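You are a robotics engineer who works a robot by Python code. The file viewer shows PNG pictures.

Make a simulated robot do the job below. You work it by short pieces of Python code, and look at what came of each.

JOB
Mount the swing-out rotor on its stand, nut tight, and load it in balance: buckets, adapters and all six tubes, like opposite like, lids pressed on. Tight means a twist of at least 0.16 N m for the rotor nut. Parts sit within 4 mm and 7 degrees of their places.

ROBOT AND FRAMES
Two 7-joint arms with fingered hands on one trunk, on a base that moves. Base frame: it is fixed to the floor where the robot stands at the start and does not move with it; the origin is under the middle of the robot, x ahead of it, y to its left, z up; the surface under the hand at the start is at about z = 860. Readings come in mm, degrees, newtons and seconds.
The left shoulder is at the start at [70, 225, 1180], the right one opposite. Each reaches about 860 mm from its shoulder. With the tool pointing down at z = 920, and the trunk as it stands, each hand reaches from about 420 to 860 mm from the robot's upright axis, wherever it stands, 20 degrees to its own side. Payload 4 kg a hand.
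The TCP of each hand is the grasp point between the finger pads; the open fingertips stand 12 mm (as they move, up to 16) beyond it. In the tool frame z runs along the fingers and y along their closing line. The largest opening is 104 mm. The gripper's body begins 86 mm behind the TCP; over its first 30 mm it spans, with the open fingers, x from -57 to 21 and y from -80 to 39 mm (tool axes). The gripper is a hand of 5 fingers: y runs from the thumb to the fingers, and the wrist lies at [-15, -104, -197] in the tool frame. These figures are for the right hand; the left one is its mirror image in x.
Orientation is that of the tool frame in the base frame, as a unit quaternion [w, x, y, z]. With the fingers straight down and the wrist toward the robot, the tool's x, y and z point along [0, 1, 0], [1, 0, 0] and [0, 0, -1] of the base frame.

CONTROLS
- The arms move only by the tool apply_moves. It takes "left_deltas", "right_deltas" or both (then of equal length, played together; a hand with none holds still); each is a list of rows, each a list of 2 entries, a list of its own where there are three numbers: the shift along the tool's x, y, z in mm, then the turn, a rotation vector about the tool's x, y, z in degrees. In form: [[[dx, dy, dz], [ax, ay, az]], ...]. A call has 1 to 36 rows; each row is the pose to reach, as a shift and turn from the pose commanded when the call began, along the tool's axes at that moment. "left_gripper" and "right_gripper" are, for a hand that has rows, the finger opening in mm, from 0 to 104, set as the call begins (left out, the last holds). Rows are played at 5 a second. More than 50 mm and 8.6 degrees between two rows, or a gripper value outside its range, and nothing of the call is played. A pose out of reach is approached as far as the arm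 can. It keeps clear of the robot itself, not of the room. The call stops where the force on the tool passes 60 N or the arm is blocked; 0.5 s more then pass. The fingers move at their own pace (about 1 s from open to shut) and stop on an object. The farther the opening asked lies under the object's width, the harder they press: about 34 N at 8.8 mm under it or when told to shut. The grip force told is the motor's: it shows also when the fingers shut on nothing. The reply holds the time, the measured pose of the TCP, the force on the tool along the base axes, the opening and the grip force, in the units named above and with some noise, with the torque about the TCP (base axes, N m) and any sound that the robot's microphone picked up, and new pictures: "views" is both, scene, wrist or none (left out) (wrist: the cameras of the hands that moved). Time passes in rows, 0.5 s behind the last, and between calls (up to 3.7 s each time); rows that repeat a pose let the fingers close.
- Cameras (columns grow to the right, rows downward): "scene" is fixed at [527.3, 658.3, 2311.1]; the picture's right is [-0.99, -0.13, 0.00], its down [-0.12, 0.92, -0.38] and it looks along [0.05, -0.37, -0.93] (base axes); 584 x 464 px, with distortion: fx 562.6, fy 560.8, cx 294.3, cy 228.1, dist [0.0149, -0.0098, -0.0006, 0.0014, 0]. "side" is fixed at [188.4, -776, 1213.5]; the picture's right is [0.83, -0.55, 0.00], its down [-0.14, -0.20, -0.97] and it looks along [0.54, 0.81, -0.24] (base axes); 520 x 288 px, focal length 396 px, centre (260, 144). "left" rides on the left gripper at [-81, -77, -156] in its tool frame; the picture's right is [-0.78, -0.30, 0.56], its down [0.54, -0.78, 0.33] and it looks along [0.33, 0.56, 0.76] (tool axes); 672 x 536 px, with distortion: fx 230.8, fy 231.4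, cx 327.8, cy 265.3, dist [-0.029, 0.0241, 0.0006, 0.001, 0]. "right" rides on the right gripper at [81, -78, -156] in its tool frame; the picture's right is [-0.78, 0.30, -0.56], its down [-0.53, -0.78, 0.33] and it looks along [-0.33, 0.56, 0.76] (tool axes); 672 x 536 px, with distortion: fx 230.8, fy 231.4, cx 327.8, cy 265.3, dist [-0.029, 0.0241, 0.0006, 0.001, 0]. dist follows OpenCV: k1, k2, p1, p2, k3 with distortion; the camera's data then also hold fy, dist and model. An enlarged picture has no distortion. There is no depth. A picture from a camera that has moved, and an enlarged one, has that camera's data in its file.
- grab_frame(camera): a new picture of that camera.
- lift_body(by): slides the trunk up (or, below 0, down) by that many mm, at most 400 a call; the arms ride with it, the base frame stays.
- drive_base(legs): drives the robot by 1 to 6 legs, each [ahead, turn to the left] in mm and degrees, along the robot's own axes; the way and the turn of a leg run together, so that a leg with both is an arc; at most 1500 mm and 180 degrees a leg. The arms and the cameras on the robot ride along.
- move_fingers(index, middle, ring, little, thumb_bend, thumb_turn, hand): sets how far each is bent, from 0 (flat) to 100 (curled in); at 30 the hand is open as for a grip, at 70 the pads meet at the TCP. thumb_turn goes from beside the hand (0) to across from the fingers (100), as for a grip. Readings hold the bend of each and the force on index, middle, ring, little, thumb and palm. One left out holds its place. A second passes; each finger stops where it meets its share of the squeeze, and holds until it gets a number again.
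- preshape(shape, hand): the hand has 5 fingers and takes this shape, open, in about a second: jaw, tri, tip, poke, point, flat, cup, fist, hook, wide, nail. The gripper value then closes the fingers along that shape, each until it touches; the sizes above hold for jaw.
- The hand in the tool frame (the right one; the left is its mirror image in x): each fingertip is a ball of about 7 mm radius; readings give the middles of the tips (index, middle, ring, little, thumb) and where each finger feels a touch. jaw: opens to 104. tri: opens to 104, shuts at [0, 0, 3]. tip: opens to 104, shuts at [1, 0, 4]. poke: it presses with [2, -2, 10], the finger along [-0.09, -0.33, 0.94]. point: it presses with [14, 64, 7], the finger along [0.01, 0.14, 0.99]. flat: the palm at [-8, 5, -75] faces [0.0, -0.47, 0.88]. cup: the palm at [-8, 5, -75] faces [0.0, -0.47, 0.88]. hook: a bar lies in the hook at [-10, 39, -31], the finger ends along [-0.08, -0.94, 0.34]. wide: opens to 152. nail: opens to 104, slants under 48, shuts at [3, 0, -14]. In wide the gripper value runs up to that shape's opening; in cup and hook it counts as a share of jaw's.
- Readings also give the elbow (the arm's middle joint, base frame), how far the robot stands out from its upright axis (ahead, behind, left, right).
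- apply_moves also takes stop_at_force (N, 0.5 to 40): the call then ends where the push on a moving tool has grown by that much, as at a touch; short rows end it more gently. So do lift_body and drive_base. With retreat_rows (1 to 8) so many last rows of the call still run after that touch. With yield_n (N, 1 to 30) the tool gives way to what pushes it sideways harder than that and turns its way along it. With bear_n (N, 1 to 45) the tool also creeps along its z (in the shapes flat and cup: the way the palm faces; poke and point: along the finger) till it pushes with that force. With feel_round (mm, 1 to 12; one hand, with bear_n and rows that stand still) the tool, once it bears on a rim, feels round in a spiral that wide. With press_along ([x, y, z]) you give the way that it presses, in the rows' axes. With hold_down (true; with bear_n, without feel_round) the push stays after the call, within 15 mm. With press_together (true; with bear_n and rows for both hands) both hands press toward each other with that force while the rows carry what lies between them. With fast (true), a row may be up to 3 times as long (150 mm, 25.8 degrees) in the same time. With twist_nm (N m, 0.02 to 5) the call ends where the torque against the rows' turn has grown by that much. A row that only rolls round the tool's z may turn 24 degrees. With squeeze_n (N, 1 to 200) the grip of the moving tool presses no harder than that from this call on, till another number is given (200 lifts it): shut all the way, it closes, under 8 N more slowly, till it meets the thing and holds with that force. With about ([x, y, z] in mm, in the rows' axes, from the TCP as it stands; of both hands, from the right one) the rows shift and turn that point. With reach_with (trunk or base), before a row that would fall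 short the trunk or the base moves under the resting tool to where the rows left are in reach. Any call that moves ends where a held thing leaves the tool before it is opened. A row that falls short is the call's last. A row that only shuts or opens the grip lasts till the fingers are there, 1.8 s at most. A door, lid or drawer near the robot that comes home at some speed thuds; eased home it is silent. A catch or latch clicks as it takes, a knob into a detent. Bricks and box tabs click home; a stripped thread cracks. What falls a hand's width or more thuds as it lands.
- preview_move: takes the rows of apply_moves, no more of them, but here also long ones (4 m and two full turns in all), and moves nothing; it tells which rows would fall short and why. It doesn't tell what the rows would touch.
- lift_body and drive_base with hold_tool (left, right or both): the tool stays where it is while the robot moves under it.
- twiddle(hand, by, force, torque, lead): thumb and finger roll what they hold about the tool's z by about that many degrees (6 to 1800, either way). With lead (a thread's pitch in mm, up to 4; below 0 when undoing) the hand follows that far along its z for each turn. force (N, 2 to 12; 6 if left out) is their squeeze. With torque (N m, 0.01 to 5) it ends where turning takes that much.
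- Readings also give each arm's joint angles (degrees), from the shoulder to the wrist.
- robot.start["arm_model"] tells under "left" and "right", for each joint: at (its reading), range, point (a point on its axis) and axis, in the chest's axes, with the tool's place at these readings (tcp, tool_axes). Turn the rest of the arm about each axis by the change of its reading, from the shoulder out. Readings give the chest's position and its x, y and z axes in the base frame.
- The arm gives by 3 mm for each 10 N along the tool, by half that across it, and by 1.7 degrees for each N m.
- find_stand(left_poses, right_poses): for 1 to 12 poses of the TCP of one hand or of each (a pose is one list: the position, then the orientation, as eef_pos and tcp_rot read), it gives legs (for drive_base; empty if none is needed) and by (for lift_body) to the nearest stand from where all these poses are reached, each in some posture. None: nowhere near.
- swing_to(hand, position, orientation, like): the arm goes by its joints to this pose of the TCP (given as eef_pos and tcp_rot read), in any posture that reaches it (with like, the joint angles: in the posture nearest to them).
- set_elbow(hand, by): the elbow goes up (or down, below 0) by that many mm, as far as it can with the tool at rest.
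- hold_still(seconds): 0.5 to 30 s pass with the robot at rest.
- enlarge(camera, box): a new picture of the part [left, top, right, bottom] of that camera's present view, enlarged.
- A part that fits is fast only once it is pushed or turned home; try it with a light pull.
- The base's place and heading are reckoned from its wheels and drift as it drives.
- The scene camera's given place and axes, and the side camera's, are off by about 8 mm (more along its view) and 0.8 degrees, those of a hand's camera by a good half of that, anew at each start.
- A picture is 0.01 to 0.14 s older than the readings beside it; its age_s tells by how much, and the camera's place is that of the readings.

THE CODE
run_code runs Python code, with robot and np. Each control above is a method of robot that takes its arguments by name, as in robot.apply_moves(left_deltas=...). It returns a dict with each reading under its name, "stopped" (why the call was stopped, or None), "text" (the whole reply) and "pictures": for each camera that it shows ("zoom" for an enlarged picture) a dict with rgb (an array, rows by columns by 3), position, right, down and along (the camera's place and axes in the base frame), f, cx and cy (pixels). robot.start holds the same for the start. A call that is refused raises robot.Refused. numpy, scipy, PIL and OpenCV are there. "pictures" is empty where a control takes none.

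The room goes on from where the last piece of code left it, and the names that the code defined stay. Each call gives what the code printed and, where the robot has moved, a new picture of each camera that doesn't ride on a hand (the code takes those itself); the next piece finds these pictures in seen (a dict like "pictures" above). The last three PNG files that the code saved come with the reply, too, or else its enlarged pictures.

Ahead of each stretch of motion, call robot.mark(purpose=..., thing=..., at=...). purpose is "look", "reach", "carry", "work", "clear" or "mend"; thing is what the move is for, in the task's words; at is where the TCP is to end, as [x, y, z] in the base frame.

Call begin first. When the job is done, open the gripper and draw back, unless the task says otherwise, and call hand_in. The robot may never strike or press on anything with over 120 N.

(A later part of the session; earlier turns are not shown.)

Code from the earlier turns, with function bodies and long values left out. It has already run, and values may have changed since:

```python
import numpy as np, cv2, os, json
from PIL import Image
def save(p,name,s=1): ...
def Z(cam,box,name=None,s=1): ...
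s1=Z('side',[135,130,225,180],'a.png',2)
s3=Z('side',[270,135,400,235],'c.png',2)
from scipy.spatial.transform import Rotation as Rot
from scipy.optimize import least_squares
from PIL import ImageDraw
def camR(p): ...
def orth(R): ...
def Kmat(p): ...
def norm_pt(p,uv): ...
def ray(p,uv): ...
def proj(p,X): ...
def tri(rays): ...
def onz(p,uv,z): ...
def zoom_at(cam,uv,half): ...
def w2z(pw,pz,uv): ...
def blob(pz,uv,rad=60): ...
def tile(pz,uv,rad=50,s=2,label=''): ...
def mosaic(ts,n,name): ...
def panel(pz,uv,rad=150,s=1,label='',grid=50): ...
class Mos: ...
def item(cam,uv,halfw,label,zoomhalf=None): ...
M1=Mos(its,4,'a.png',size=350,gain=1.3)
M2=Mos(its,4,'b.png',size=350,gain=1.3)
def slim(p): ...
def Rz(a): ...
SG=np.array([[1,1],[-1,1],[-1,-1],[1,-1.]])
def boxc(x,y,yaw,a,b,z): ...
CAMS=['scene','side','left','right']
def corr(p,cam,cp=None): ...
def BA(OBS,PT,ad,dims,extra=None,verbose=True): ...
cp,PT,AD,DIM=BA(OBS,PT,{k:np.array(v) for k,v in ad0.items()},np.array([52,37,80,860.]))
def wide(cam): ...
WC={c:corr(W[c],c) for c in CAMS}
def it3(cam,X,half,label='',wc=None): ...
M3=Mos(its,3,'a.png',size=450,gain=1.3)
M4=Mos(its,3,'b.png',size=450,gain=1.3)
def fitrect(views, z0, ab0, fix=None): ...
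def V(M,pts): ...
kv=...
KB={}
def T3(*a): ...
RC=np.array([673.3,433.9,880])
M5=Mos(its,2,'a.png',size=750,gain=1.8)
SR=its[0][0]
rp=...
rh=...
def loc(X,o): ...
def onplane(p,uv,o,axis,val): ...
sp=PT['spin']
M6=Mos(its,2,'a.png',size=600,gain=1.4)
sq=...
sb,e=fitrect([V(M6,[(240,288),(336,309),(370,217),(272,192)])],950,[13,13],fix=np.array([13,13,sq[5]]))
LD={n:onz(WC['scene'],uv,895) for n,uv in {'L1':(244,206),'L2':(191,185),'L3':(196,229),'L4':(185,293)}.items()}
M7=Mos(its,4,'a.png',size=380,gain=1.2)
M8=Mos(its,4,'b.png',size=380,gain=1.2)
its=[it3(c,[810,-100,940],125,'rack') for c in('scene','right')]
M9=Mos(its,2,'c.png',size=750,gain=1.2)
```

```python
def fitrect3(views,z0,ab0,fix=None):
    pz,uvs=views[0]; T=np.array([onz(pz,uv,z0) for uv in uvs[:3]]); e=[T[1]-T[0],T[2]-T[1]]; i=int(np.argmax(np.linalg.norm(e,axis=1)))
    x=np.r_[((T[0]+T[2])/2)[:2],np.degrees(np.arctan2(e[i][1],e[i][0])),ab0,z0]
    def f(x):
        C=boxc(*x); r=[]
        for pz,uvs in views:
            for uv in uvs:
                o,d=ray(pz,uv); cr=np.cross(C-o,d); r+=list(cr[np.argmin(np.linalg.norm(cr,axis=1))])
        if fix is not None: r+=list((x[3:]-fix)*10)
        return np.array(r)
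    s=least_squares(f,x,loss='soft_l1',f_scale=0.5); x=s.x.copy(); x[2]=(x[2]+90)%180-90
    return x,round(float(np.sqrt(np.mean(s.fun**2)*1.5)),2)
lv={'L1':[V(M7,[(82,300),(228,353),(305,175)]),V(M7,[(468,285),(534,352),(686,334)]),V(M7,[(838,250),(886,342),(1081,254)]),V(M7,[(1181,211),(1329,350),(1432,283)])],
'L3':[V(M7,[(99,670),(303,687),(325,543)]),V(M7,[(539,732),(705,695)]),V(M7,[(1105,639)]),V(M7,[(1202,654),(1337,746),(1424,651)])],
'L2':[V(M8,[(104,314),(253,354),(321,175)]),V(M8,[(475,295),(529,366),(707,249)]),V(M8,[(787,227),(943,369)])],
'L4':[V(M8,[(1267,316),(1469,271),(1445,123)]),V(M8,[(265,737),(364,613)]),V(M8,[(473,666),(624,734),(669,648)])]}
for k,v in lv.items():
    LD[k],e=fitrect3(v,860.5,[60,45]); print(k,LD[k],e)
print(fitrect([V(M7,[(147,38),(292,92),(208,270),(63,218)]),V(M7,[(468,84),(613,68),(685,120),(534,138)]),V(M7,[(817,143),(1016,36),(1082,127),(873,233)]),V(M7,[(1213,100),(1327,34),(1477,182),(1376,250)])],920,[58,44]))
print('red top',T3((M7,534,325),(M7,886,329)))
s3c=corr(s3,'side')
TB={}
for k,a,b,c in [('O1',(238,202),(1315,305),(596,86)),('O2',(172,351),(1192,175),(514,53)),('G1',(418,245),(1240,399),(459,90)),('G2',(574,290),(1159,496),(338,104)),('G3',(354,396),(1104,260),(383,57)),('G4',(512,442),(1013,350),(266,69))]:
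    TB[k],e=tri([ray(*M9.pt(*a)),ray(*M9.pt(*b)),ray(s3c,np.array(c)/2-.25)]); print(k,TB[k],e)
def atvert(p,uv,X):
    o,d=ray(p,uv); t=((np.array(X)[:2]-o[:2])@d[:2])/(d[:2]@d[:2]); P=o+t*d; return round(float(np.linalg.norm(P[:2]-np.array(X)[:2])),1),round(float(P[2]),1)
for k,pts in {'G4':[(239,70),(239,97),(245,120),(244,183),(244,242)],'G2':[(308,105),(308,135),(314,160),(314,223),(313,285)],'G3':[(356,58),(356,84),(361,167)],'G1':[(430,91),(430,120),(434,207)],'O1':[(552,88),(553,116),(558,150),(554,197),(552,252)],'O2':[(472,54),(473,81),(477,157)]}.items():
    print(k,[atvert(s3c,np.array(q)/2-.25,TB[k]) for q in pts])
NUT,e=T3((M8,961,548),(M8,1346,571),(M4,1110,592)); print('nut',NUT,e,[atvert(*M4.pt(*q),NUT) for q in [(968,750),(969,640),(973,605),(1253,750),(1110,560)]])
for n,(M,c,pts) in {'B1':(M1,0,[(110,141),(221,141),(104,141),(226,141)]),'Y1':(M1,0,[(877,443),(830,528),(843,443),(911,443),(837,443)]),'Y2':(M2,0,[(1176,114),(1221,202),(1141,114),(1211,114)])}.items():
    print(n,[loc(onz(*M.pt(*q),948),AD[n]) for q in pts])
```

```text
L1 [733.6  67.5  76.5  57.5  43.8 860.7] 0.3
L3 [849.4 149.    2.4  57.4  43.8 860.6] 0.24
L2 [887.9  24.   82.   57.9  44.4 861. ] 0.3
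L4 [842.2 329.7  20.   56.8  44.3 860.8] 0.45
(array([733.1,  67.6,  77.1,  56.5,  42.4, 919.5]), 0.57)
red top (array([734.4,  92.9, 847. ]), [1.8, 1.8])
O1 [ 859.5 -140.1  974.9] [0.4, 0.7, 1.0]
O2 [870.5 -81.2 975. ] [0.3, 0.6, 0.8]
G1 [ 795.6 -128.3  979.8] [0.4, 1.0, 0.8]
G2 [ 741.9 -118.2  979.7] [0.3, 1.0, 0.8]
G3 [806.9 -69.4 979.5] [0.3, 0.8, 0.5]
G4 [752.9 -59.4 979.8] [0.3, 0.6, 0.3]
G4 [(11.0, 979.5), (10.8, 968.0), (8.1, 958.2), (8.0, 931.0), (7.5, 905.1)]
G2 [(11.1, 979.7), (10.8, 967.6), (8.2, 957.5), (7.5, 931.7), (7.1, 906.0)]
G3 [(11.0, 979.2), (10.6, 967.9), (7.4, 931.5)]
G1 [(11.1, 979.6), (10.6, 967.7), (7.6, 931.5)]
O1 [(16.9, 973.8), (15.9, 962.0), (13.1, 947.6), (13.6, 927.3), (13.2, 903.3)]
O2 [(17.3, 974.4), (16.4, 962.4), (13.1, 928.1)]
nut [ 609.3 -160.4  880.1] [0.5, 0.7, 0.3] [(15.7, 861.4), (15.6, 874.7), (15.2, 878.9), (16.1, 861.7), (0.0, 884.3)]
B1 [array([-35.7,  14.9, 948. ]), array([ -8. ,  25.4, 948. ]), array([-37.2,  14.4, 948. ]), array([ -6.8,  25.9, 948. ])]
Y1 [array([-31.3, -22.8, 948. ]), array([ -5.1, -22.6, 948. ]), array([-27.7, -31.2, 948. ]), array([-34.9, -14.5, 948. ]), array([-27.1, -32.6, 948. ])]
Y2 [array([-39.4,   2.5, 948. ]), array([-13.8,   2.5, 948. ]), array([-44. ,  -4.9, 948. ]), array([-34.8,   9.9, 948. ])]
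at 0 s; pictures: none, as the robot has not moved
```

```python
p=Z('scene',[360,40,584,360],'a.png',2); SB=corr(p,'scene')
AM=robot.start['arm_model']
def fk(h,q,full=False):
    m=AM[h]; R=np.eye(3); t=np.zeros(3); pts=[]; axs=[]
    for i in range(7):
        a=np.array(m['axis'][i]); a=a/np.linalg.norm(a); p=np.array(m['point'][i])
        pts.append(R@p+t); axs.append(R@a)
        Ri=Rot.from_rotvec(a*np.radians(q[i]-m['at'][i])).as_matrix()
        t=t+R@(p-Ri@p); R=R@Ri
    P=R@np.array(m['tcp'])+t; T=R@orth(np.array(m['tool_axes']).T)
    return (P,T,np.array(pts),np.array(axs)) if full else (P,T)
for h in('left','right'):
    q=np.array(AM[h]['at']); q[3]=2; P,T,pts,axs=fk(h,q,True); print(h,np.linalg.norm(pts[5]-pts[1]),T.T@(pts[5]-P),T.T@axs[6]*100)
    for a in (10,20,30,60,90,144):
        q[3]=a; P,T,pts,axs=fk(h,q,True); print(a,np.linalg.norm(pts[5]-pts[1]).round(),end='; ')
    print()
def Rdown(yaw): return Rz(yaw)@np.array([[0,1,0],[1,0,0],[0,0,-1.]])
def quat(R):
    x,y,z,w=Rot.from_matrix(R).as_quat(); return [float(w),float(x),float(y),float(z)]
def q2R(q): return Rot.from_quat([q[1],q[2],q[3],q[0]]).as_matrix()
def pose(P,R): return [float(v) for v in P]+quat(R)
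r=robot.find_stand(left_poses=[pose([927,476,945],Rdown(39))]); print(r['text'])
r=robot.find_stand(left_poses=[pose([927,476,945],Rdown(39)),pose([933,222,945],Rdown(-16)),pose([559,211,965],Rdown(-100))]); print(r['text'])
r=robot.find_stand(left_poses=[pose([673,435,877],Rdown(-10.5)),pose([541,112,990],Rdown(-10.5)),pose([541,112,935],Rdown(-10.5)),pose([443,131,935],Rdown(-10.5)),pose([467,350,920],Rdown(-8))]); print(r['text'])
```

```text
left 640.656877065699 [  15.  -104.5 -197.3] [  0.  -60.2 -79.9]
10 641.0; 20 637.0; 30 629.0; 60 574.0; 90 481.0; 144 237.0; 
right 640.5941432021222 [ -15.  -104.5 -197.2] [ 0.  60.2 79.9]
10 641.0; 20 637.0; 30 629.0; 60 574.0; 90 481.0; 144 237.0; 
legs: [[300.0, 0.0]]
by: 0.0
legs: [[300.0, 0.0]]
by: 0.0
legs: [[0.0, 45.0], [106.1, 0.0], [0.0, -45.0]]
by: 0.0
at 0 s; pictures: scene, side, a.png
```

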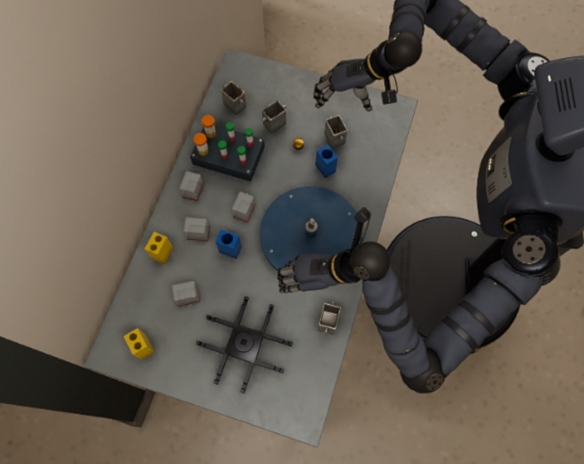

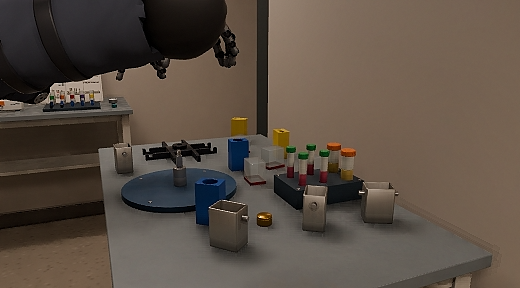

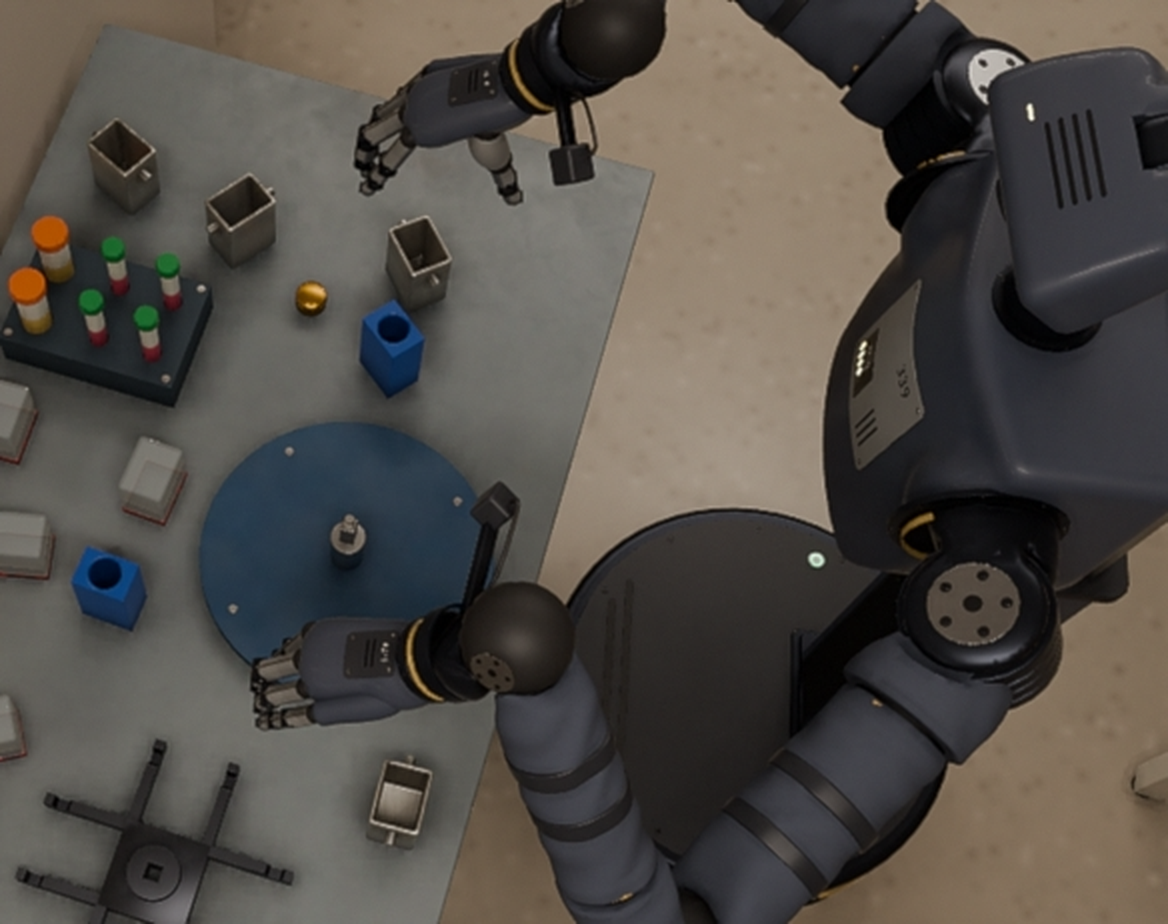

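```python
ST=dict(robot.start)
def delta(P0,R0,P,R):
    return [[float(v) for v in R0.T@(np.array(P,float)-P0)],[float(v) for v in np.degrees(Rot.from_matrix(R0.T@R).as_rotvec())]]
def cur(h): return np.array(ST[h+'_eef_pos'],float),q2R(ST[h+'_tcp_rot'])
def prev(h,poses):
    P0,R0=cur(h); r=robot.preview_move(**{h+'_deltas':[delta(P0,R0,P,R) for P,R in poses]}); return r
for P,y in [([673,435,877],-10.5),([541,112,990],-10.5),([541,112,935],-10.5),([443,131,935],-10.5),([467,350,920],-8),([559,211,935],-100.5),([443,131,965],-100.5),([753,186,945],-13),([842,330,905],20)]:
    r=prev('left',[(P,Rdown(y))]); print(P,y,r['text'])
print(r.keys())
for P,y in [([541,112,965],-10.5),([541,112,965],80),([443,131,935],-10.5),([523,14,935],79.5),([640,94,935],-10.5),([817,-271,920],53),([689,-223,920],-45),([507,-197,920],31),([870,-81,972],0)]:
    r=prev('right',[(P,Rdown(y))]); print(P,y,r['text'])
```

```text
[673, 435, 877] -10.5 every row is in reach
left fingertips at the last pose, as now bent (base frame): [[729.0, 419.0, 874.0], [733.0, 435.0, 873.0], [737.0, 452.0, 876.0], [737.0, 467.0, 895.0], [615.0, 446.0, 875.0]]
[541, 112, 990] -10.5 every row is in reach
left fingertips at the last pose, as now bent (base frame): [[597.0, 96.0, 987.0], [601.0, 113.0, 986.0], [605.0, 129.0, 990.0], [605.0, 144.0, 1009.0], [483.0, 123.0, 988.0]]
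[541, 112, 935] -10.5 every row is in reach
left fingertips at the last pose, as now bent (base frame): [[597.0, 96.0, 932.0], [601.0, 113.0, 931.0], [605.0, 129.0, 935.0], [605.0, 144.0, 954.0], [483.0, 123.0, 933.0]]
[443, 131, 935] -10.5 every row is in reach
left fingertips at the last pose, as now bent (base frame): [[499.0, 115.0, 932.0], [503.0, 132.0, 931.0], [507.0, 148.0, 935.0], [507.0, 163.0, 954.0], [385.0, 142.0, 933.0]]
[467, 350, 920] -8 every row is in reach
left fingertips at the last pose, as now bent (base frame): [[524.0, 336.0, 917.0], [527.0, 353.0, 916.0], [530.0, 370.0, 920.0], [530.0, 385.0, 939.0], [409.0, 359.0, 918.0]]
[559, 211, 935] -100.5 every row is in reach
left fingertips at the last pose, as now bent (base frame): [[543.0, 156.0, 932.0], [559.0, 151.0, 931.0], [576.0, 147.0, 935.0], [591.0, 148.0, 954.0], [570.0, 270.0, 933.0]]
[443, 131, 965] -100.5 every row is in reach
left fingertips at the last pose, as now bent (base frame): [[426.0, 76.0, 962.0], [443.0, 72.0, 961.0], [459.0, 67.0, 965.0], [475.0, 68.0, 984.0], [454.0, 190.0, 963.0]]
[753, 186, 945] -13 every row is in reach
left fingertips at the last pose, as now bent (base frame): [[808.0, 167.0, 942.0], [813.0, 184.0, 941.0], [818.0, 200.0, 945.0], [818.0, 215.0, 964.0], [695.0, 200.0, 943.0]]
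[842, 330, 905] 20 left hand would fall short: row 1 (row 1: the arm is stretched; short by 42.0 mm and 2.0 degrees; no clear posture reaches the last pose from here; it does with the base 100.0 mm ahead and 0.0 to the left; with reach_with the robot looks for a place from which the rows are in reach)
left fingertips at the last pose, as now bent (base frame): [[899.0, 345.0, 901.0], [894.0, 361.0, 900.0], [889.0, 377.0, 904.0], [881.0, 390.0, 923.0], [787.0, 310.0, 903.0]]
dict_keys(['stopped', 'text', 'left hand would fall short', 'left fingertips at the last pose, as now bent (base frame)', 'pictures'])
[541, 112, 965] -10.5 every row is in reach
right fingertips at the last pose, as now bent (base frame): [[598.0, 108.0, 963.0], [595.0, 91.0, 961.0], [592.0, 74.0, 965.0], [588.0, 60.0, 984.0], [481.0, 123.0, 964.0]]
[541, 112, 965] 80 right hand would fall short: row 1 (row 1: joint 7 at its end (1 is at the shoulder); short by 55.0 mm and 14.0 degrees; another posture of the arm reaches the last pose; with reach_with the robot looks for a place from which the rows are in reach)
right fingertips at the last pose, as now bent (base frame): [[544.0, 171.0, 963.0], [561.0, 169.0, 962.0], [577.0, 166.0, 966.0], [592.0, 161.0, 985.0], [529.0, 55.0, 963.0]]
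[443, 131, 935] -10.5 every row is in reach
right fingertips at the last pose, as now bent (base frame): [[500.0, 127.0, 932.0], [497.0, 110.0, 931.0], [494.0, 93.0, 935.0], [490.0, 79.0, 954.0], [383.0, 143.0, 933.0]]
[523, 14, 935] 79.5 right hand would fall short: row 1 (row 1: joint 7 at its end (1 is at the shoulder); short by 56.0 mm and 16.0 degrees; another posture of the arm reaches the last pose; with reach_with the robot looks for a place from which the rows are in reach)
right fingertips at the last pose, as now bent (base frame): [[526.0, 73.0, 932.0], [543.0, 71.0, 931.0], [560.0, 68.0, 935.0], [574.0, 63.0, 954.0], [511.0, -43.0, 933.0]]
[640, 94, 935] -10.5 every row is in reach
right fingertips at the last pose, as now bent (base frame): [[697.0, 90.0, 933.0], [694.0, 73.0, 931.0], [691.0, 56.0, 935.0], [687.0, 42.0, 954.0], [580.0, 106.0, 934.0]]
[817, -271, 920] 53 right hand would fall short: row 1 (row 1: joint 7 at its end (1 is at the shoulder); short by 197.0 mm and 24.0 degrees; no clear posture reaches the last pose from here; it does with the base 200.0 mm ahead and 0.0 to the left; with reach_with the robot looks for a place from which the rows are in reach)
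right fingertips at the last pose, as now bent (base frame): [[846.0, -220.0, 917.0], [860.0, -230.0, 916.0], [873.0, -240.0, 920.0], [884.0, -251.0, 939.0], [780.0, -317.0, 918.0]]
[689, -223, 920] -45 every row is in reach
right fingertips at the last pose, as now bent (base frame): [[733.0, -259.0, 917.0], [721.0, -272.0, 916.0], [709.0, -284.0, 920.0], [697.0, -293.0, 939.0], [646.0, -181.0, 918.0]]
[507, -197, 920] 31 every row is in reach
right fingertips at the last pose, as now bent (base frame): [[552.0, -161.0, 917.0], [562.0, -175.0, 916.0], [570.0, -190.0, 920.0], [576.0, -204.0, 939.0], [455.0, -227.0, 918.0]]
[870, -81, 972] 0 right hand would fall short: row 1 (row 1: the arm is stretched; short by 75.0 mm and 0.0 degrees; no clear posture reaches the last pose from here; it does with the base 200.0 mm ahead and 0.0 to the left; with reach_with the robot looks for a place from which the rows are in reach)
right fingertips at the last pose, as now bent (base frame): [[926.0, -74.0, 969.0], [927.0, -91.0, 968.0], [927.0, -108.0, 972.0], [925.0, -123.0, 991.0], [809.0, -80.0, 970.0]]
at 0 s; pictures: scene, side
```

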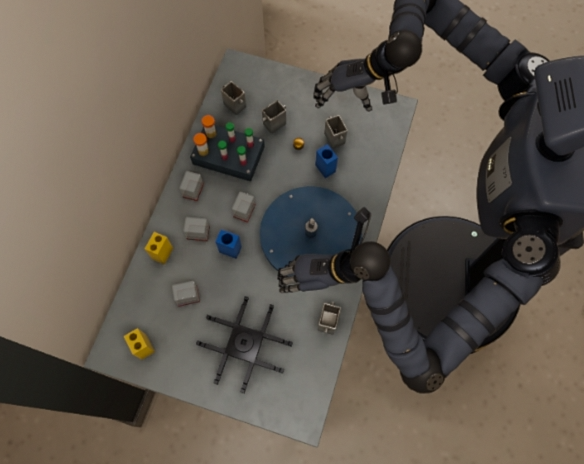

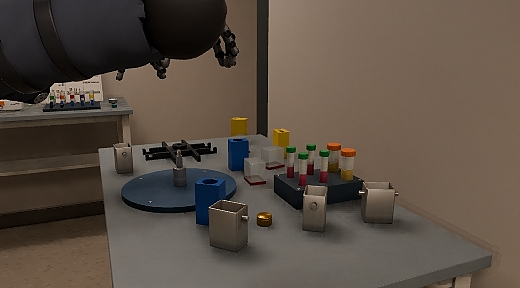

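```python
from scipy.interpolate import PchipInterpolator
CMD={h:cur(h) for h in('left','right')}
LOG=[]
def upd(r):
    global ST
    ST=dict(ST); ST.update({k:v for k,v in r.items() if k!='pictures'}); LOG.append(dict(ST)); return r
def yawof(R): return float(np.degrees(np.arctan2(R[1,1],R[0,1])))
def rep(h,r=None,tips=False):
    P,R=cur(h); Pc,Rc=CMD[h]
    with np.printoptions(precision=2):
        print(f"t={ST['time']} {h} pos",P,'yaw %.2f'%yawof(R),'z-axis tilt',np.degrees(R[:2,2]),'| meas-cmd',P-Pc,np.degrees(Rot.from_matrix(R@Rc.T).as_rotvec()))
        print('   F',ST[h+'_wrist_force'],'M',ST[h+'_moment'],'w',ST[h+'_gripper_width'],'gf',ST[h+'_gripper_force'],'ff',ST[h+'_finger forces'],'q',np.round(ST[h+'_joint angles']),'elbow',np.round(ST[h+'_elbow']),'chest z',ST['chest position'][2])
    if tips: print('   tips',ST[h+'_fingertips'])
    if r is not None:
        if r['stopped']: print('   STOPPED:',r['stopped'])
        for k in r:
            if k not in robot.start and k not in('views',): print('   *',k,':',r[k])
robot.mark(purpose='reach',thing='swing-out rotor',at=[673,435,877])
r=upd(robot.preshape(shape='tri',hand='left')); print(r['text'])
p=robot.grab_frame(camera='left')['pictures']['left']; save(p,'a.png',1.3); print(slim(p))
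Z('side',[100,30,200,100],'b.png',1.5)
```

```text
time: 0.9
left_eef_pos: [526.0, 309.1, 1130.5]
left_tcp_rot: [0.0, 0.707, 0.708, 0.0]
left_wrist_force: [0.1, 0.1, -0.8]
left_moment: [0.0, 0.01, 0.03]
left_gripper_width: 102.1
left_gripper_force: 0.1
left_shape: tri
left_bend: [31.0, 30.0, 92.0, 92.0, 30.0, 97.0]
left_finger forces: [0.0, 0.0, 0.0, 0.0, 0.0, 0.0]
left_fingertips: [[-7.5, 58.2, 2.7], [8.6, 59.1, 4.7], [24.5, -8.3, -49.6], [34.8, -9.1, -55.8], [-0.1, -58.5, 1.7]]
left_joint angles: [63.7, 50.7, -24.4, 111.4, 59.4, -108.8, 33.8]
left_elbow: [271.6, 473.3, 1102.0]
right_eef_pos: [500.1, -102.0, 1182.7]
right_tcp_rot: [0.0, 0.707, 0.707, -0.001]
right_wrist_force: [-0.1, 0.4, -0.4]
right_moment: [0.02, 0.03, -0.02]
right_gripper_width: 103.8
right_gripper_force: 0.0
right_shape: jaw
right_bend: [30.0, 30.0, 30.0, 30.0, 30.0, 97.0]
right_finger forces: [0.1, 0.0, 0.0, 0.0, 0.1, 0.0]
right_fingertips: [[6.1, 57.6, 3.3], [-11.4, 58.7, 3.8], [-27.6, 59.0, 0.3], [-42.7, 57.3, -17.9], [0.3, -58.8, 1.6]]
right_joint angles: [101.7, 33.7, -65.7, 111.0, -106.7, 105.8, -109.5]
right_elbow: [343.8, -395.1, 1246.6]
trunk travel left (down, up): [-675.0, 265.0]
robot x, y, heading: [-1.2, -2.7, 0.2]
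stands out: [602.0, 270.0, 556.0, 466.0]
chest position: [0.5, 0.7, 1179.4]
chest axes: [[1.0, 0.0, -0.0001], [0.0, 1.0, -0.0001], [0.0001, 0.0001, 1.0]]
{'position': array([ 449.1,  229.3, 1286.8]), 'right': array([-0.3, -0.8, -0.6]), 'down': array([-0.8,  0.5, -0.3]), 'along': array([ 0.6,  0.3, -0.8]), 'f': 230.8, 'cx': 327.8, 'cy': 265.3, 'fy': 231.4, 'dist': array([-0.,  0.,  0.,  0.,  0.]), 'model': 'radial', 'age_s': 0.015}
at 1 s; pictures: scene, side, a.png, b.png
```

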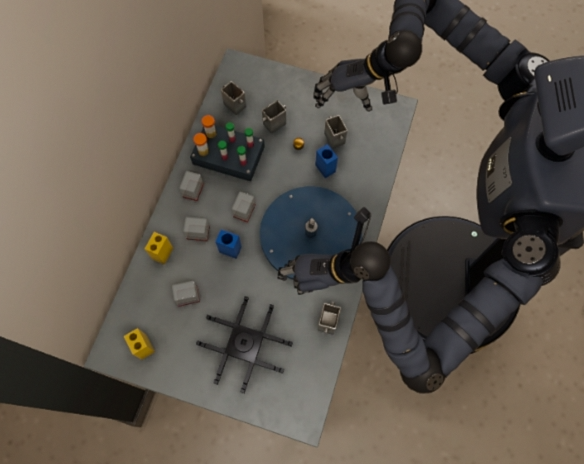

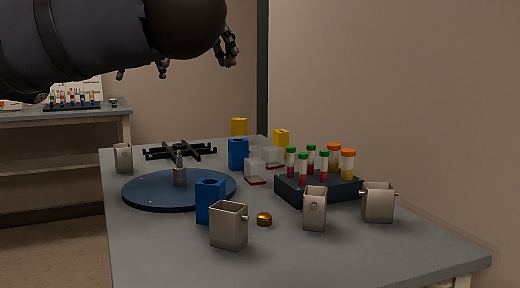

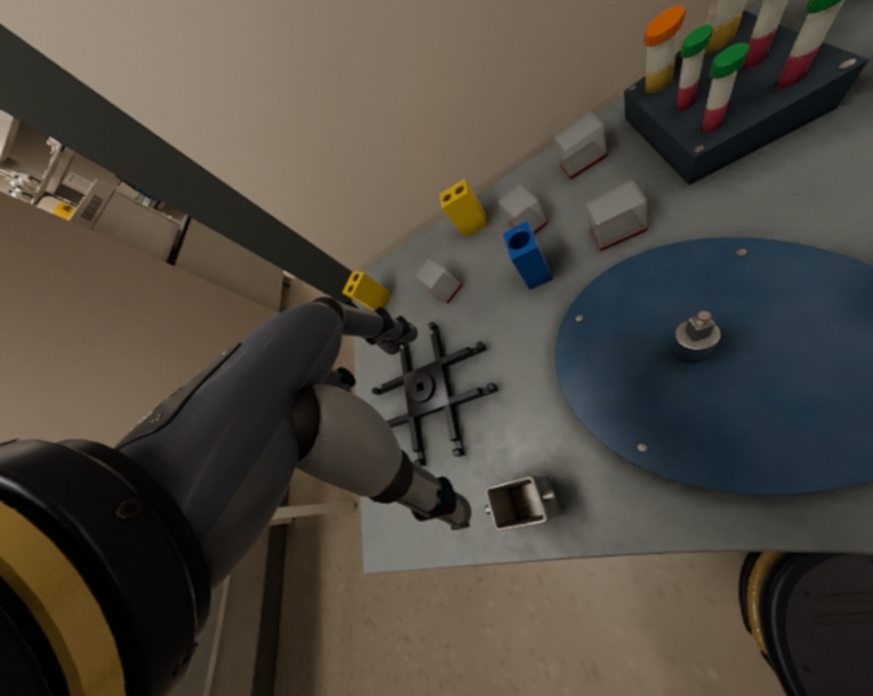

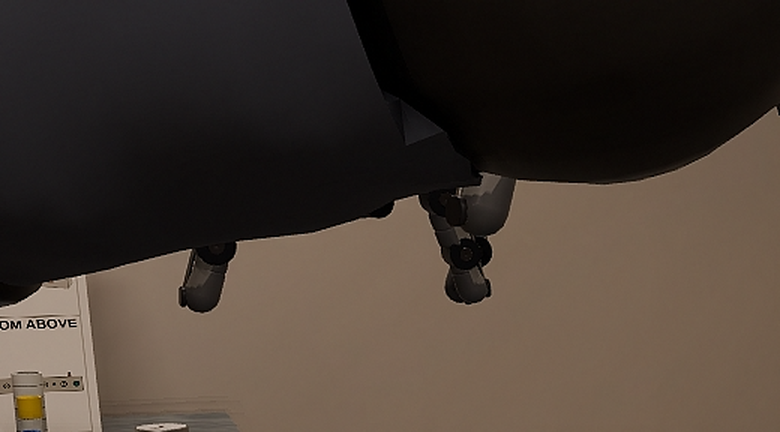

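```python
from scipy.spatial.transform import Slerp
def toR(o): return Rdown(o) if np.isscalar(o) else np.array(o)
def path(P0,R0,wps,v=42.,w=7.5,rad=60.,endv=0.2,acc=0.4):
    Ps=[np.array(P0,float)]+[np.array(p,float) for p,_ in wps]; Rs=[R0]+[toR(o) for _,o in wps]
    n=len(Ps); U=[];X=[]
    L=[np.linalg.norm(Ps[i+1]-Ps[i]) for i in range(n-1)]
    cut=[0]+[min(rad,0.5*L[i-1] if i>1 else 0.7*L[i-1],0.5*L[i] if i<n-2 else 0.7*L[i]) for i in range(1,n-1)]+[0]
    for i in range(n-1):
        a=cut[i]/max(L[i],1e-6); b=1-cut[i+1]/max(L[i],1e-6)
        for t in np.linspace(a,b,40): U.append(i+t); X.append(Ps[i]+t*(Ps[i+1]-Ps[i]))
        if i<n-2:
            a2=cut[i+1]/max(L[i+1],1e-6); A=Ps[i]+b*(Ps[i+1]-Ps[i]); B=Ps[i+1]+a2*(Ps[i+2]-Ps[i+1])
            for t in np.linspace(0,1,40)[1:-1]:
                X.append((1-t)**2*A+2*t*(1-t)*Ps[i+1]+t*t*B); U.append((1-t)**2*(i+b)+2*t*(1-t)*(i+1)+t*t*(i+1+a2))
    U=np.clip(np.array(U),0,n-1);X=np.array(X); sl=Slerp(np.arange(n),Rot.from_matrix(Rs)); Q=sl(U)
    dth=np.degrees((Q[:-1].inv()*Q[1:]).magnitude()); ds=np.linalg.norm(np.diff(X,axis=0),axis=1)
    S=np.r_[0,np.cumsum(np.maximum(ds/v,dth/w)+1e-9)]; T=S[-1]
    for N in range(1,200):
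        k=np.arange(N); st=np.minimum(1,np.minimum(acc*(k+1),endv+acc*0.8*(N-1-k)))
        if st.sum()>=T: break
    s=np.cumsum(st)/st.sum()*T
    Pn=np.array([np.interp(s,S,X[:,j]) for j in range(3)]).T; Rn=sl(np.clip(np.interp(s,S,U),0,n-1)).as_matrix()
    return list(zip(Pn,Rn))
def rows(h,poses): return [delta(*CMD[h],P,R) for P,R in poses]
def play(d,grip=None,check=True,**kw):
    # d: {hand: poses}
    n=max(len(p) for p in d.values()); d={h:list(p)+[p[-1]]*(n-len(p)) for h,p in d.items()}
    a={h+'_deltas':rows(h,p) for h,p in d.items()}
    if check:
        pr=robot.preview_move(**a)
        if 'every row is in reach' not in pr['text']: print(pr['text']); raise RuntimeError('not in reach')
    for h,g in (grip or {}).items(): a[h+'_gripper']=float(g)
    r=upd(robot.apply_moves(**a,**kw))
    for h,p in d.items():
        if r['stopped'] or any(k in kw for k in('bear_n','yield_n','feel_round')): CMD[h]=cur(h)
        else: CMD[h]=(np.array(p[-1][0]),np.array(p[-1][1]))
    return r
def go(h,wps,grip=None,hold=0,pk={},**kw):
    ps=path(*CMD[h],wps,**pk); ps+=[ps[-1]]*hold
    r=play({h:ps},{h:grip} if grip is not None else None,**kw); rep(h,r); return r
CMD={h:(cur(h)[0],Rdown(0)) for h in('left','right')}
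RY=-10.45
robot.mark(purpose='reach',thing='swing-out rotor',at=[673,435,877])
r=go('left',[([655,425,1010],RY),([672.8,435.2,935],RY)])
WC['left']=wide('left'); save(WC['left'],'a.png',1.3)
```

```text
t=3.3 left pos [671.6 437.9 932.8] yaw -10.30 z-axis tilt [-0.19 -0.31] | meas-cmd [-1.2  2.7 -2.2] [-0.31  0.19  0.15]
   F [-0.2, 0.3, 0.2] M [0.01, 0.0, -0.02] w 102.1 gf 0.1 ff [0.0, 0.1, 0.0, 0.0, 0.0, 0.0] q [ 54.  46. -29.  65.  60. -70. -11.] elbow [ 269.  456. 1056.] chest z 1178.9
   * left joints allow a turn about the tool's z of : [40.0, -120.0]
at 3 s; pictures: scene, side, a.png
```

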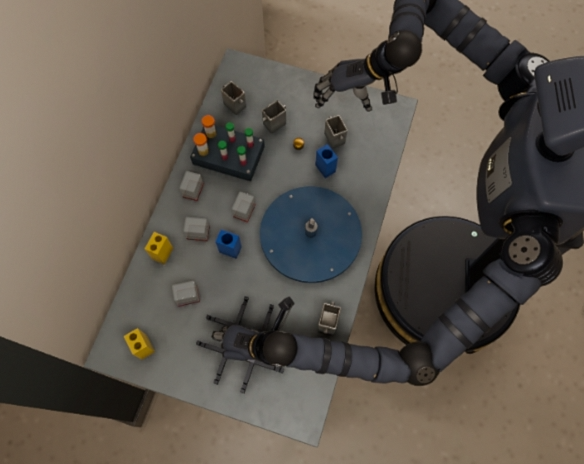

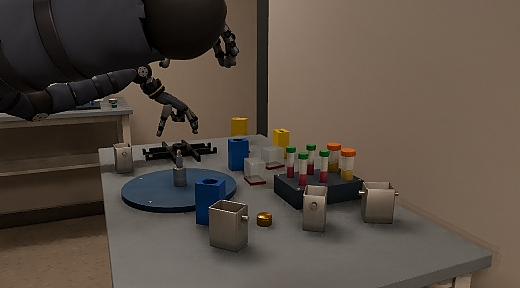

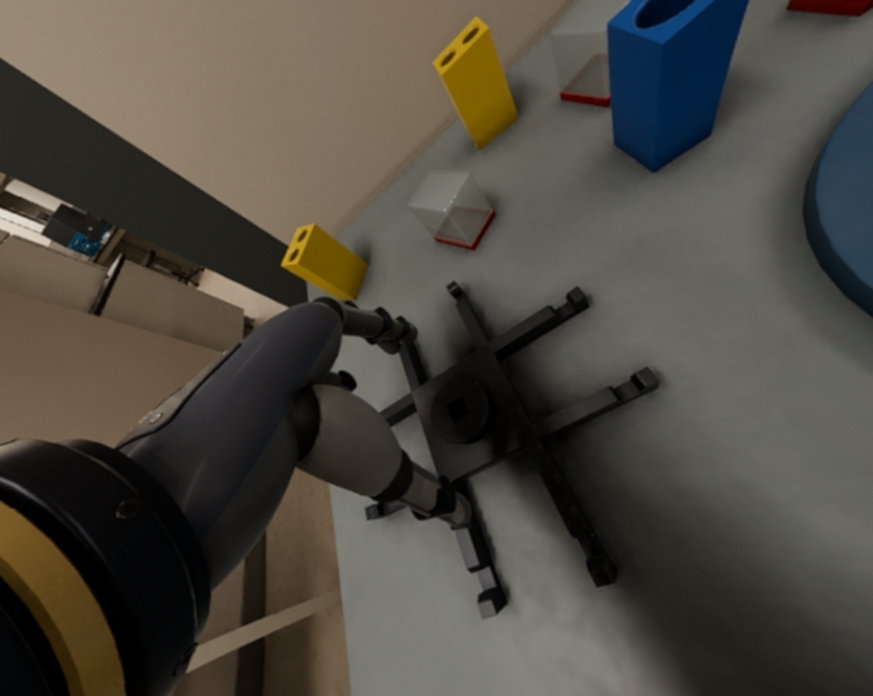

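```python
from scipy.ndimage import map_coordinates, gaussian_filter
def seg(A,B,ns=None,step=1.5,trim=1.5):
    A=np.array(A,float);B=np.array(B,float);L=np.linalg.norm(B-A);t=(B-A)/L
    s=np.linspace(trim,L-trim,max(2,int((L-2*trim)/step))); ns=ns or [[0,0,0],[0,0,0]]
    return np.c_[A+s[:,None]*t,np.tile(np.r_[t,ns[0],ns[1]],(len(s),1))]
def m_box(a,b,z0,z1,top=True,vert=True,bot=True,trim=2.,c=(0,0),sil=False):
    C=SG*[a/2,b/2]+c; Nn=[[0,1,0],[-1,0,0],[0,-1,0],[1,0,0]]; out=[]
    for i in range(4):
        j=(i+1)%4
        if top: out.append(seg([*C[i],z1],[*C[j],z1],[[0,0,1],Nn[i]],trim=trim))
        if bot: out.append(seg([*C[i],z0],[*C[j],z0],[[0,0,-1],Nn[i]],trim=trim))
        if vert: out.append(seg([*C[j],z0],[*C[j],z1],[Nn[i],Nn[j]],trim=trim))
    return np.vstack(out)
def m_circ(r,z,c=(0,0),up=1,n=None,side=True):
    n=n or max(16,int(2*np.pi*r/1.5)); a=np.linspace(0,2*np.pi,n,endpoint=False); co,si=np.cos(a),np.sin(a); o=0*a
    return np.c_[c[0]+r*co,c[1]+r*si,o+z,-si,co,o,o,o,o+up,co*side,si*side,o]
def m_rotor():
    out=[]
    for k in range(4):
        e=[]
        for s in(1,-1):
            for yy,nn in((39.6,1),(29.6,-1)):
                e.append(seg([41,s*yy,20],[91,s*yy,20],[[0,0,1],[0,s*nn,0]],step=2.5))
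                e.append(seg([55,s*yy,0],[115.5,s*yy,0],[[0,0,-1],[0,s*nn,0]],step=2.5))
                e.append(seg([115.6,s*yy,0],[115.6,s*yy,20],[[1,0,0],[0,s*nn,0]]))
                e.append(seg([108.5,s*yy,20],[115.6,s*yy,20],[[0,0,1],[0,s*nn,0]],trim=1))
            e.append(seg([115.6,s*29.6,20],[115.6,s*39.6,20],[[0,0,1],[1,0,0]],trim=1))
            e.append(seg([115.6,s*29.6,0],[115.6,s*39.6,0],[[0,0,-1],[1,0,0]],trim=1))
        e.append(seg([39.6,-29,20],[39.6,29,20],[[0,0,1],[1,0,0]],step=2.5))
        e.append(seg([7,-7,32],[7,7,32],[[0,0,1],[0,0,1]],trim=1,step=1))
        e=np.vstack(e); R=Rz(90*k); out.append(np.hstack([e[:,i:i+3]@R.T for i in(0,3,6,9)]))
    return np.vstack(out)
MOD={'rotor':m_rotor(),'B':np.vstack([m_box(50.9,36.9,0,87.4)]),'Y':np.vstack([m_box(50.9,36.9,0,87.4)]),
     'lid':m_box(57.5,43.9,0,6.5,top=False,vert=False)}
def T6(x):  # x,y,z,yaw,rx,ry -> R,t
    return Rot.from_rotvec(np.radians([x[4],x[5],0])).as_matrix()@Rz(x[3]),np.array(x[:3],float)
def pj(p,X):
    Xc=(X-p['position'])@camR(p).T; return Xc[:,:2]/Xc[:,2:3]*p['f']+[p['cx'],p['cy']],Xc[:,2]
def prep(p):
    if 'g' not in p:
        p['g']=[gaussian_filter(np.sqrt(p['rgb'][:,:,c].astype(np.float32)+4),0.9) for c in range(3)]
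    return p['g']
def visible(p,m,R,t):
    X=m[:,:3]@R.T+t; v=p['position']-X; v/=np.linalg.norm(v,axis=1)[:,None]
    a=np.sum(v*(m[:,6:9]@R.T),1); b=np.sum(v*(m[:,9:12]@R.T),1)
    vis=(a>0.03)|(b>0.03)|(np.abs(m[:,6:12]).sum(1)==0)
    uv,z=pj(p,X); H,W_=p['rgb'].shape[:2]
    vis&=(z>20)&(uv[:,0]>4)&(uv[:,0]<W_-5)&(uv[:,1]>4)&(uv[:,1]<H-5)
    uv2,_=pj(p,X+0.5*m[:,3:6]@R.T); d=uv2-uv; ln=np.linalg.norm(d,axis=1); vis&=ln>0.08*p['f']/np.abs(z)
    n=np.c_[-d[:,1],d[:,0]]/(ln[:,None]+1e-9)
    if 'mask' in p:
        ii=np.clip(uv.round().astype(int),0,[W_-1,H-1]); vis&=~p['mask'][ii[:,1],ii[:,0]]
    return vis,uv,n,p['f']/z
def match(p,m,R,t,rng,thr=0.10):
    vis,uv,n,sc=visible(p,m,R,t); idx=np.nonzero(vis)[0]
    if len(idx)==0: return None
    uv,n,sc=uv[idx],n[idx],sc[idx]; rp=max(2.5,rng*np.median(sc)); s=np.arange(-rp-1,rp+1.01,0.5); g=prep(p); tg=np.c_[n[:,1],-n[:,0]]
    D=0
    for c in range(3):
        pr=0
        for k in(-1.5,0,1.5):
            q=uv[:,None,:]+s[None,:,None]*n[:,None,:]+k*tg[:,None,:]
            pr=pr+map_coordinates(g[c],[q[...,1],q[...,0]],order=1,mode='nearest')/3
        D=D+(pr[:,2:]-pr[:,:-2])**2
    D=np.sqrt(D/3); s=s[1:-1]
    pk=np.zeros_like(D,bool); pk[:,1:-1]=(D[:,1:-1]>=D[:,:-2])&(D[:,1:-1]>D[:,2:])&(D[:,1:-1]>thr)
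    sco=np.where(pk,np.sqrt(np.minimum(D,0.8))*np.exp(-0.5*(s/(0.6*rp))**2),0); j=sco.argmax(1); ok=sco.max(1)>0; j=np.clip(j,1,len(s)-2); ar=np.arange(len(j))
    a,b,c=D[ar,j-1],D[ar,j],D[ar,j+1]; off=s[j]+0.5*np.clip(0.5*(a-c)/np.minimum(a-2*b+c,-1e-6),-1,1)
    return dict(p=p,X=m[idx[ok],:3],uv=(uv+off[:,None]*n)[ok],n=n[ok],sc=sc[ok],w=np.sqrt(np.minimum(b[ok],0.5)/0.5),nvis=len(idx))
def resid(c,R,t,p=None):
    uv,_=pj(p or c['p'],c['X']@R.T+t); return np.sum((uv-c['uv'])*c['n'],1)/c['sc']
def fit(pics,m,x0,free=(0,1,3),rngs=(3,2,1.2,0.8,0.6),prior=None,quiet=False,name=''):
    x=np.array(list(x0)+[0]*(6-len(x0)),float); xi=x.copy(); free=list(free); prior=np.array(prior if prior is not None else [5,5,5,5,3,3.])
    for rng in rngs:
      for it in range(2):
        cs=[c for c in(match(p,m,*T6(x),rng) for p in pics) if c is not None and len(c['X'])]
        def f(y):
            z=x.copy(); z[free]=y; R,t=T6(z); return np.concatenate([resid(c,R,t)*c['w'] for c in cs]+[((z-xi)/prior)[free]*0.3])
        s=least_squares(f,x[free],loss='cauchy',f_scale=max(0.15,rng/5)); x[free]=s.x
    if not quiet:
        with np.printoptions(precision=2):
            print(name,x,'d',(x-xi)[free],[(c['p']['cam'],int((np.abs(resid(c,*T6(x)))<0.35).sum()),c['nvis']) for c in cs])
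    return x,cs
def over(p,items,s=1.,gain=1.3,crop=None,label=''):
    im=Image.fromarray((255*(p['rgb']/255.)**(1/gain)).astype(np.uint8)); l=t_=0
    if crop is not None:
        (u,v),rad=crop; l,t_=int(u-rad),int(v-rad); im=im.crop((l,t_,l+2*rad,t_+2*rad))
    im=im.resize((int(round(im.width*s)),int(round(im.height*s))),Image.BICUBIC); d=ImageDraw.Draw(im)
    for k,(m,x) in enumerate(items):
        x=list(x)+[0]*(6-len(x)); vis,uv,n,sc=visible(p,m,*T6(x))
        for u,v in (uv[vis]-[l,t_]+0.5)*s: d.rectangle([u-0.9,v-0.9,u+0.1,v+0.1],fill=[(0,255,0),(255,0,255),(0,255,255),(255,60,0)][k%4])
    d.text((2,2),label,fill=(255,255,0)); return im
def shots(its,items,name='a.png',n=3,size=480,gain=1.3):
    mosaic([over(p,items,size/(2*rad),gain,(uv,rad),lb).resize((size,size)) for p,uv,rad,lb in its],n,name)
def refresh():
    for h in('left','right'):
        r=robot.grab_frame(camera=h); WC[h]=corr(r['pictures'][h],h)
    return r
r=refresh(); print([k for k in r]); print(slim(WC['left'])['position'])
ZT=860.5
its=[it3('left',[672.7,435.2,875],120,'rotor'),it3('left',[*AD['Y2'][:2],905],65),it3('left',[*AD['Y1'][:2],905],65),it3('left',[*AD['B1'][:2],895],55),it3('left',[*LD['L4'][:2],870],50),it3('side',[672.7,435.2,905],100)]
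xr,_=fit([its[0][0]],MOD['rotor'],[672.7,435.2,ZT,RY],name='rotor')
for k,i in(('Y2',1),('Y1',2),('B1',3)): fit([its[i][0]],MOD['B'],[*AD[k][:2],ZT,AD[k][2]],name=k)
fit([M5.items[0][0]],MOD['rotor'],[672.7,435.2,ZT,RY],name='rotor scene');fit([M5.items[1][0]],MOD['rotor'],[672.7,435.2,ZT,RY],name='rotor left0');fit([M5.items[0][0],M5.items[1][0],SR],MOD['rotor'],[672.7,435.2,ZT,RY],free=(0,1,2,3),name='rotor all')
tips=np.array(ST['left_fingertips'])@cur('left')[1].T+cur('left')[0]
def m_ball(p,X,r=7):
    v=X-p['position']; v/=np.linalg.norm(v); a=np.cross(v,[0,0,1.]); a/=np.linalg.norm(a); b=np.cross(v,a); th=np.linspace(0,2*np.pi,30,endpoint=False)[:,None]
    return np.c_[X+r*(np.cos(th)*a+np.sin(th)*b),-np.sin(th)*a+np.cos(th)*b,np.zeros((30,6))]
shots(its,[(MOD['rotor'],[672.7,435.2,ZT,RY])]+[(MOD['B'],[*AD[k][:2],ZT,AD[k][2]]) for k in AD]+[(MOD['lid'],[*LD['L4'][:2],ZT,LD['L4'][2]])]+[(m_ball(its[5][0],X),[0,0,0,0]) for X in tips[[0,1,4]]],gain=1.6)
```

```text
['stopped', 'text', 'taken', 'pictures']
[ 583.2  370.2 1088.5]
rotor [674.07 433.36 860.5  -10.4    0.     0.  ] d [ 1.37 -1.84  0.05] [('left', 353, 741)]
Y2 [926.67 473.71 860.5  128.88   0.     0.  ] d [-0.58 -2.12 -0.43] [('left', 321, 321)]
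Y1 [933.4  220.98 860.5   74.23   0.     0.  ] d [ 0.45 -0.89  0.15] [('left', 290, 321)]
B1 [754.24 185.07 860.5  166.13   0.     0.  ] d [ 1.55 -1.3  -0.66] [('left', 231, 269)]
rotor scene [673.3  435.08 860.5  -10.23   0.     0.  ] d [ 0.6  -0.12  0.22] [('scene', 408, 783)]
rotor left0 [673.06 435.15 860.5  -10.57   0.     0.  ] d [ 0.36 -0.05 -0.12] [('left', 432, 812)]
rotor all [673.   435.11 860.35 -10.49   0.     0.  ] d [ 0.3  -0.09 -0.15 -0.04] [('scene', 332, 783), ('left', 472, 812), ('side', 454, 848)]
at 3 s; pictures: a.png
```

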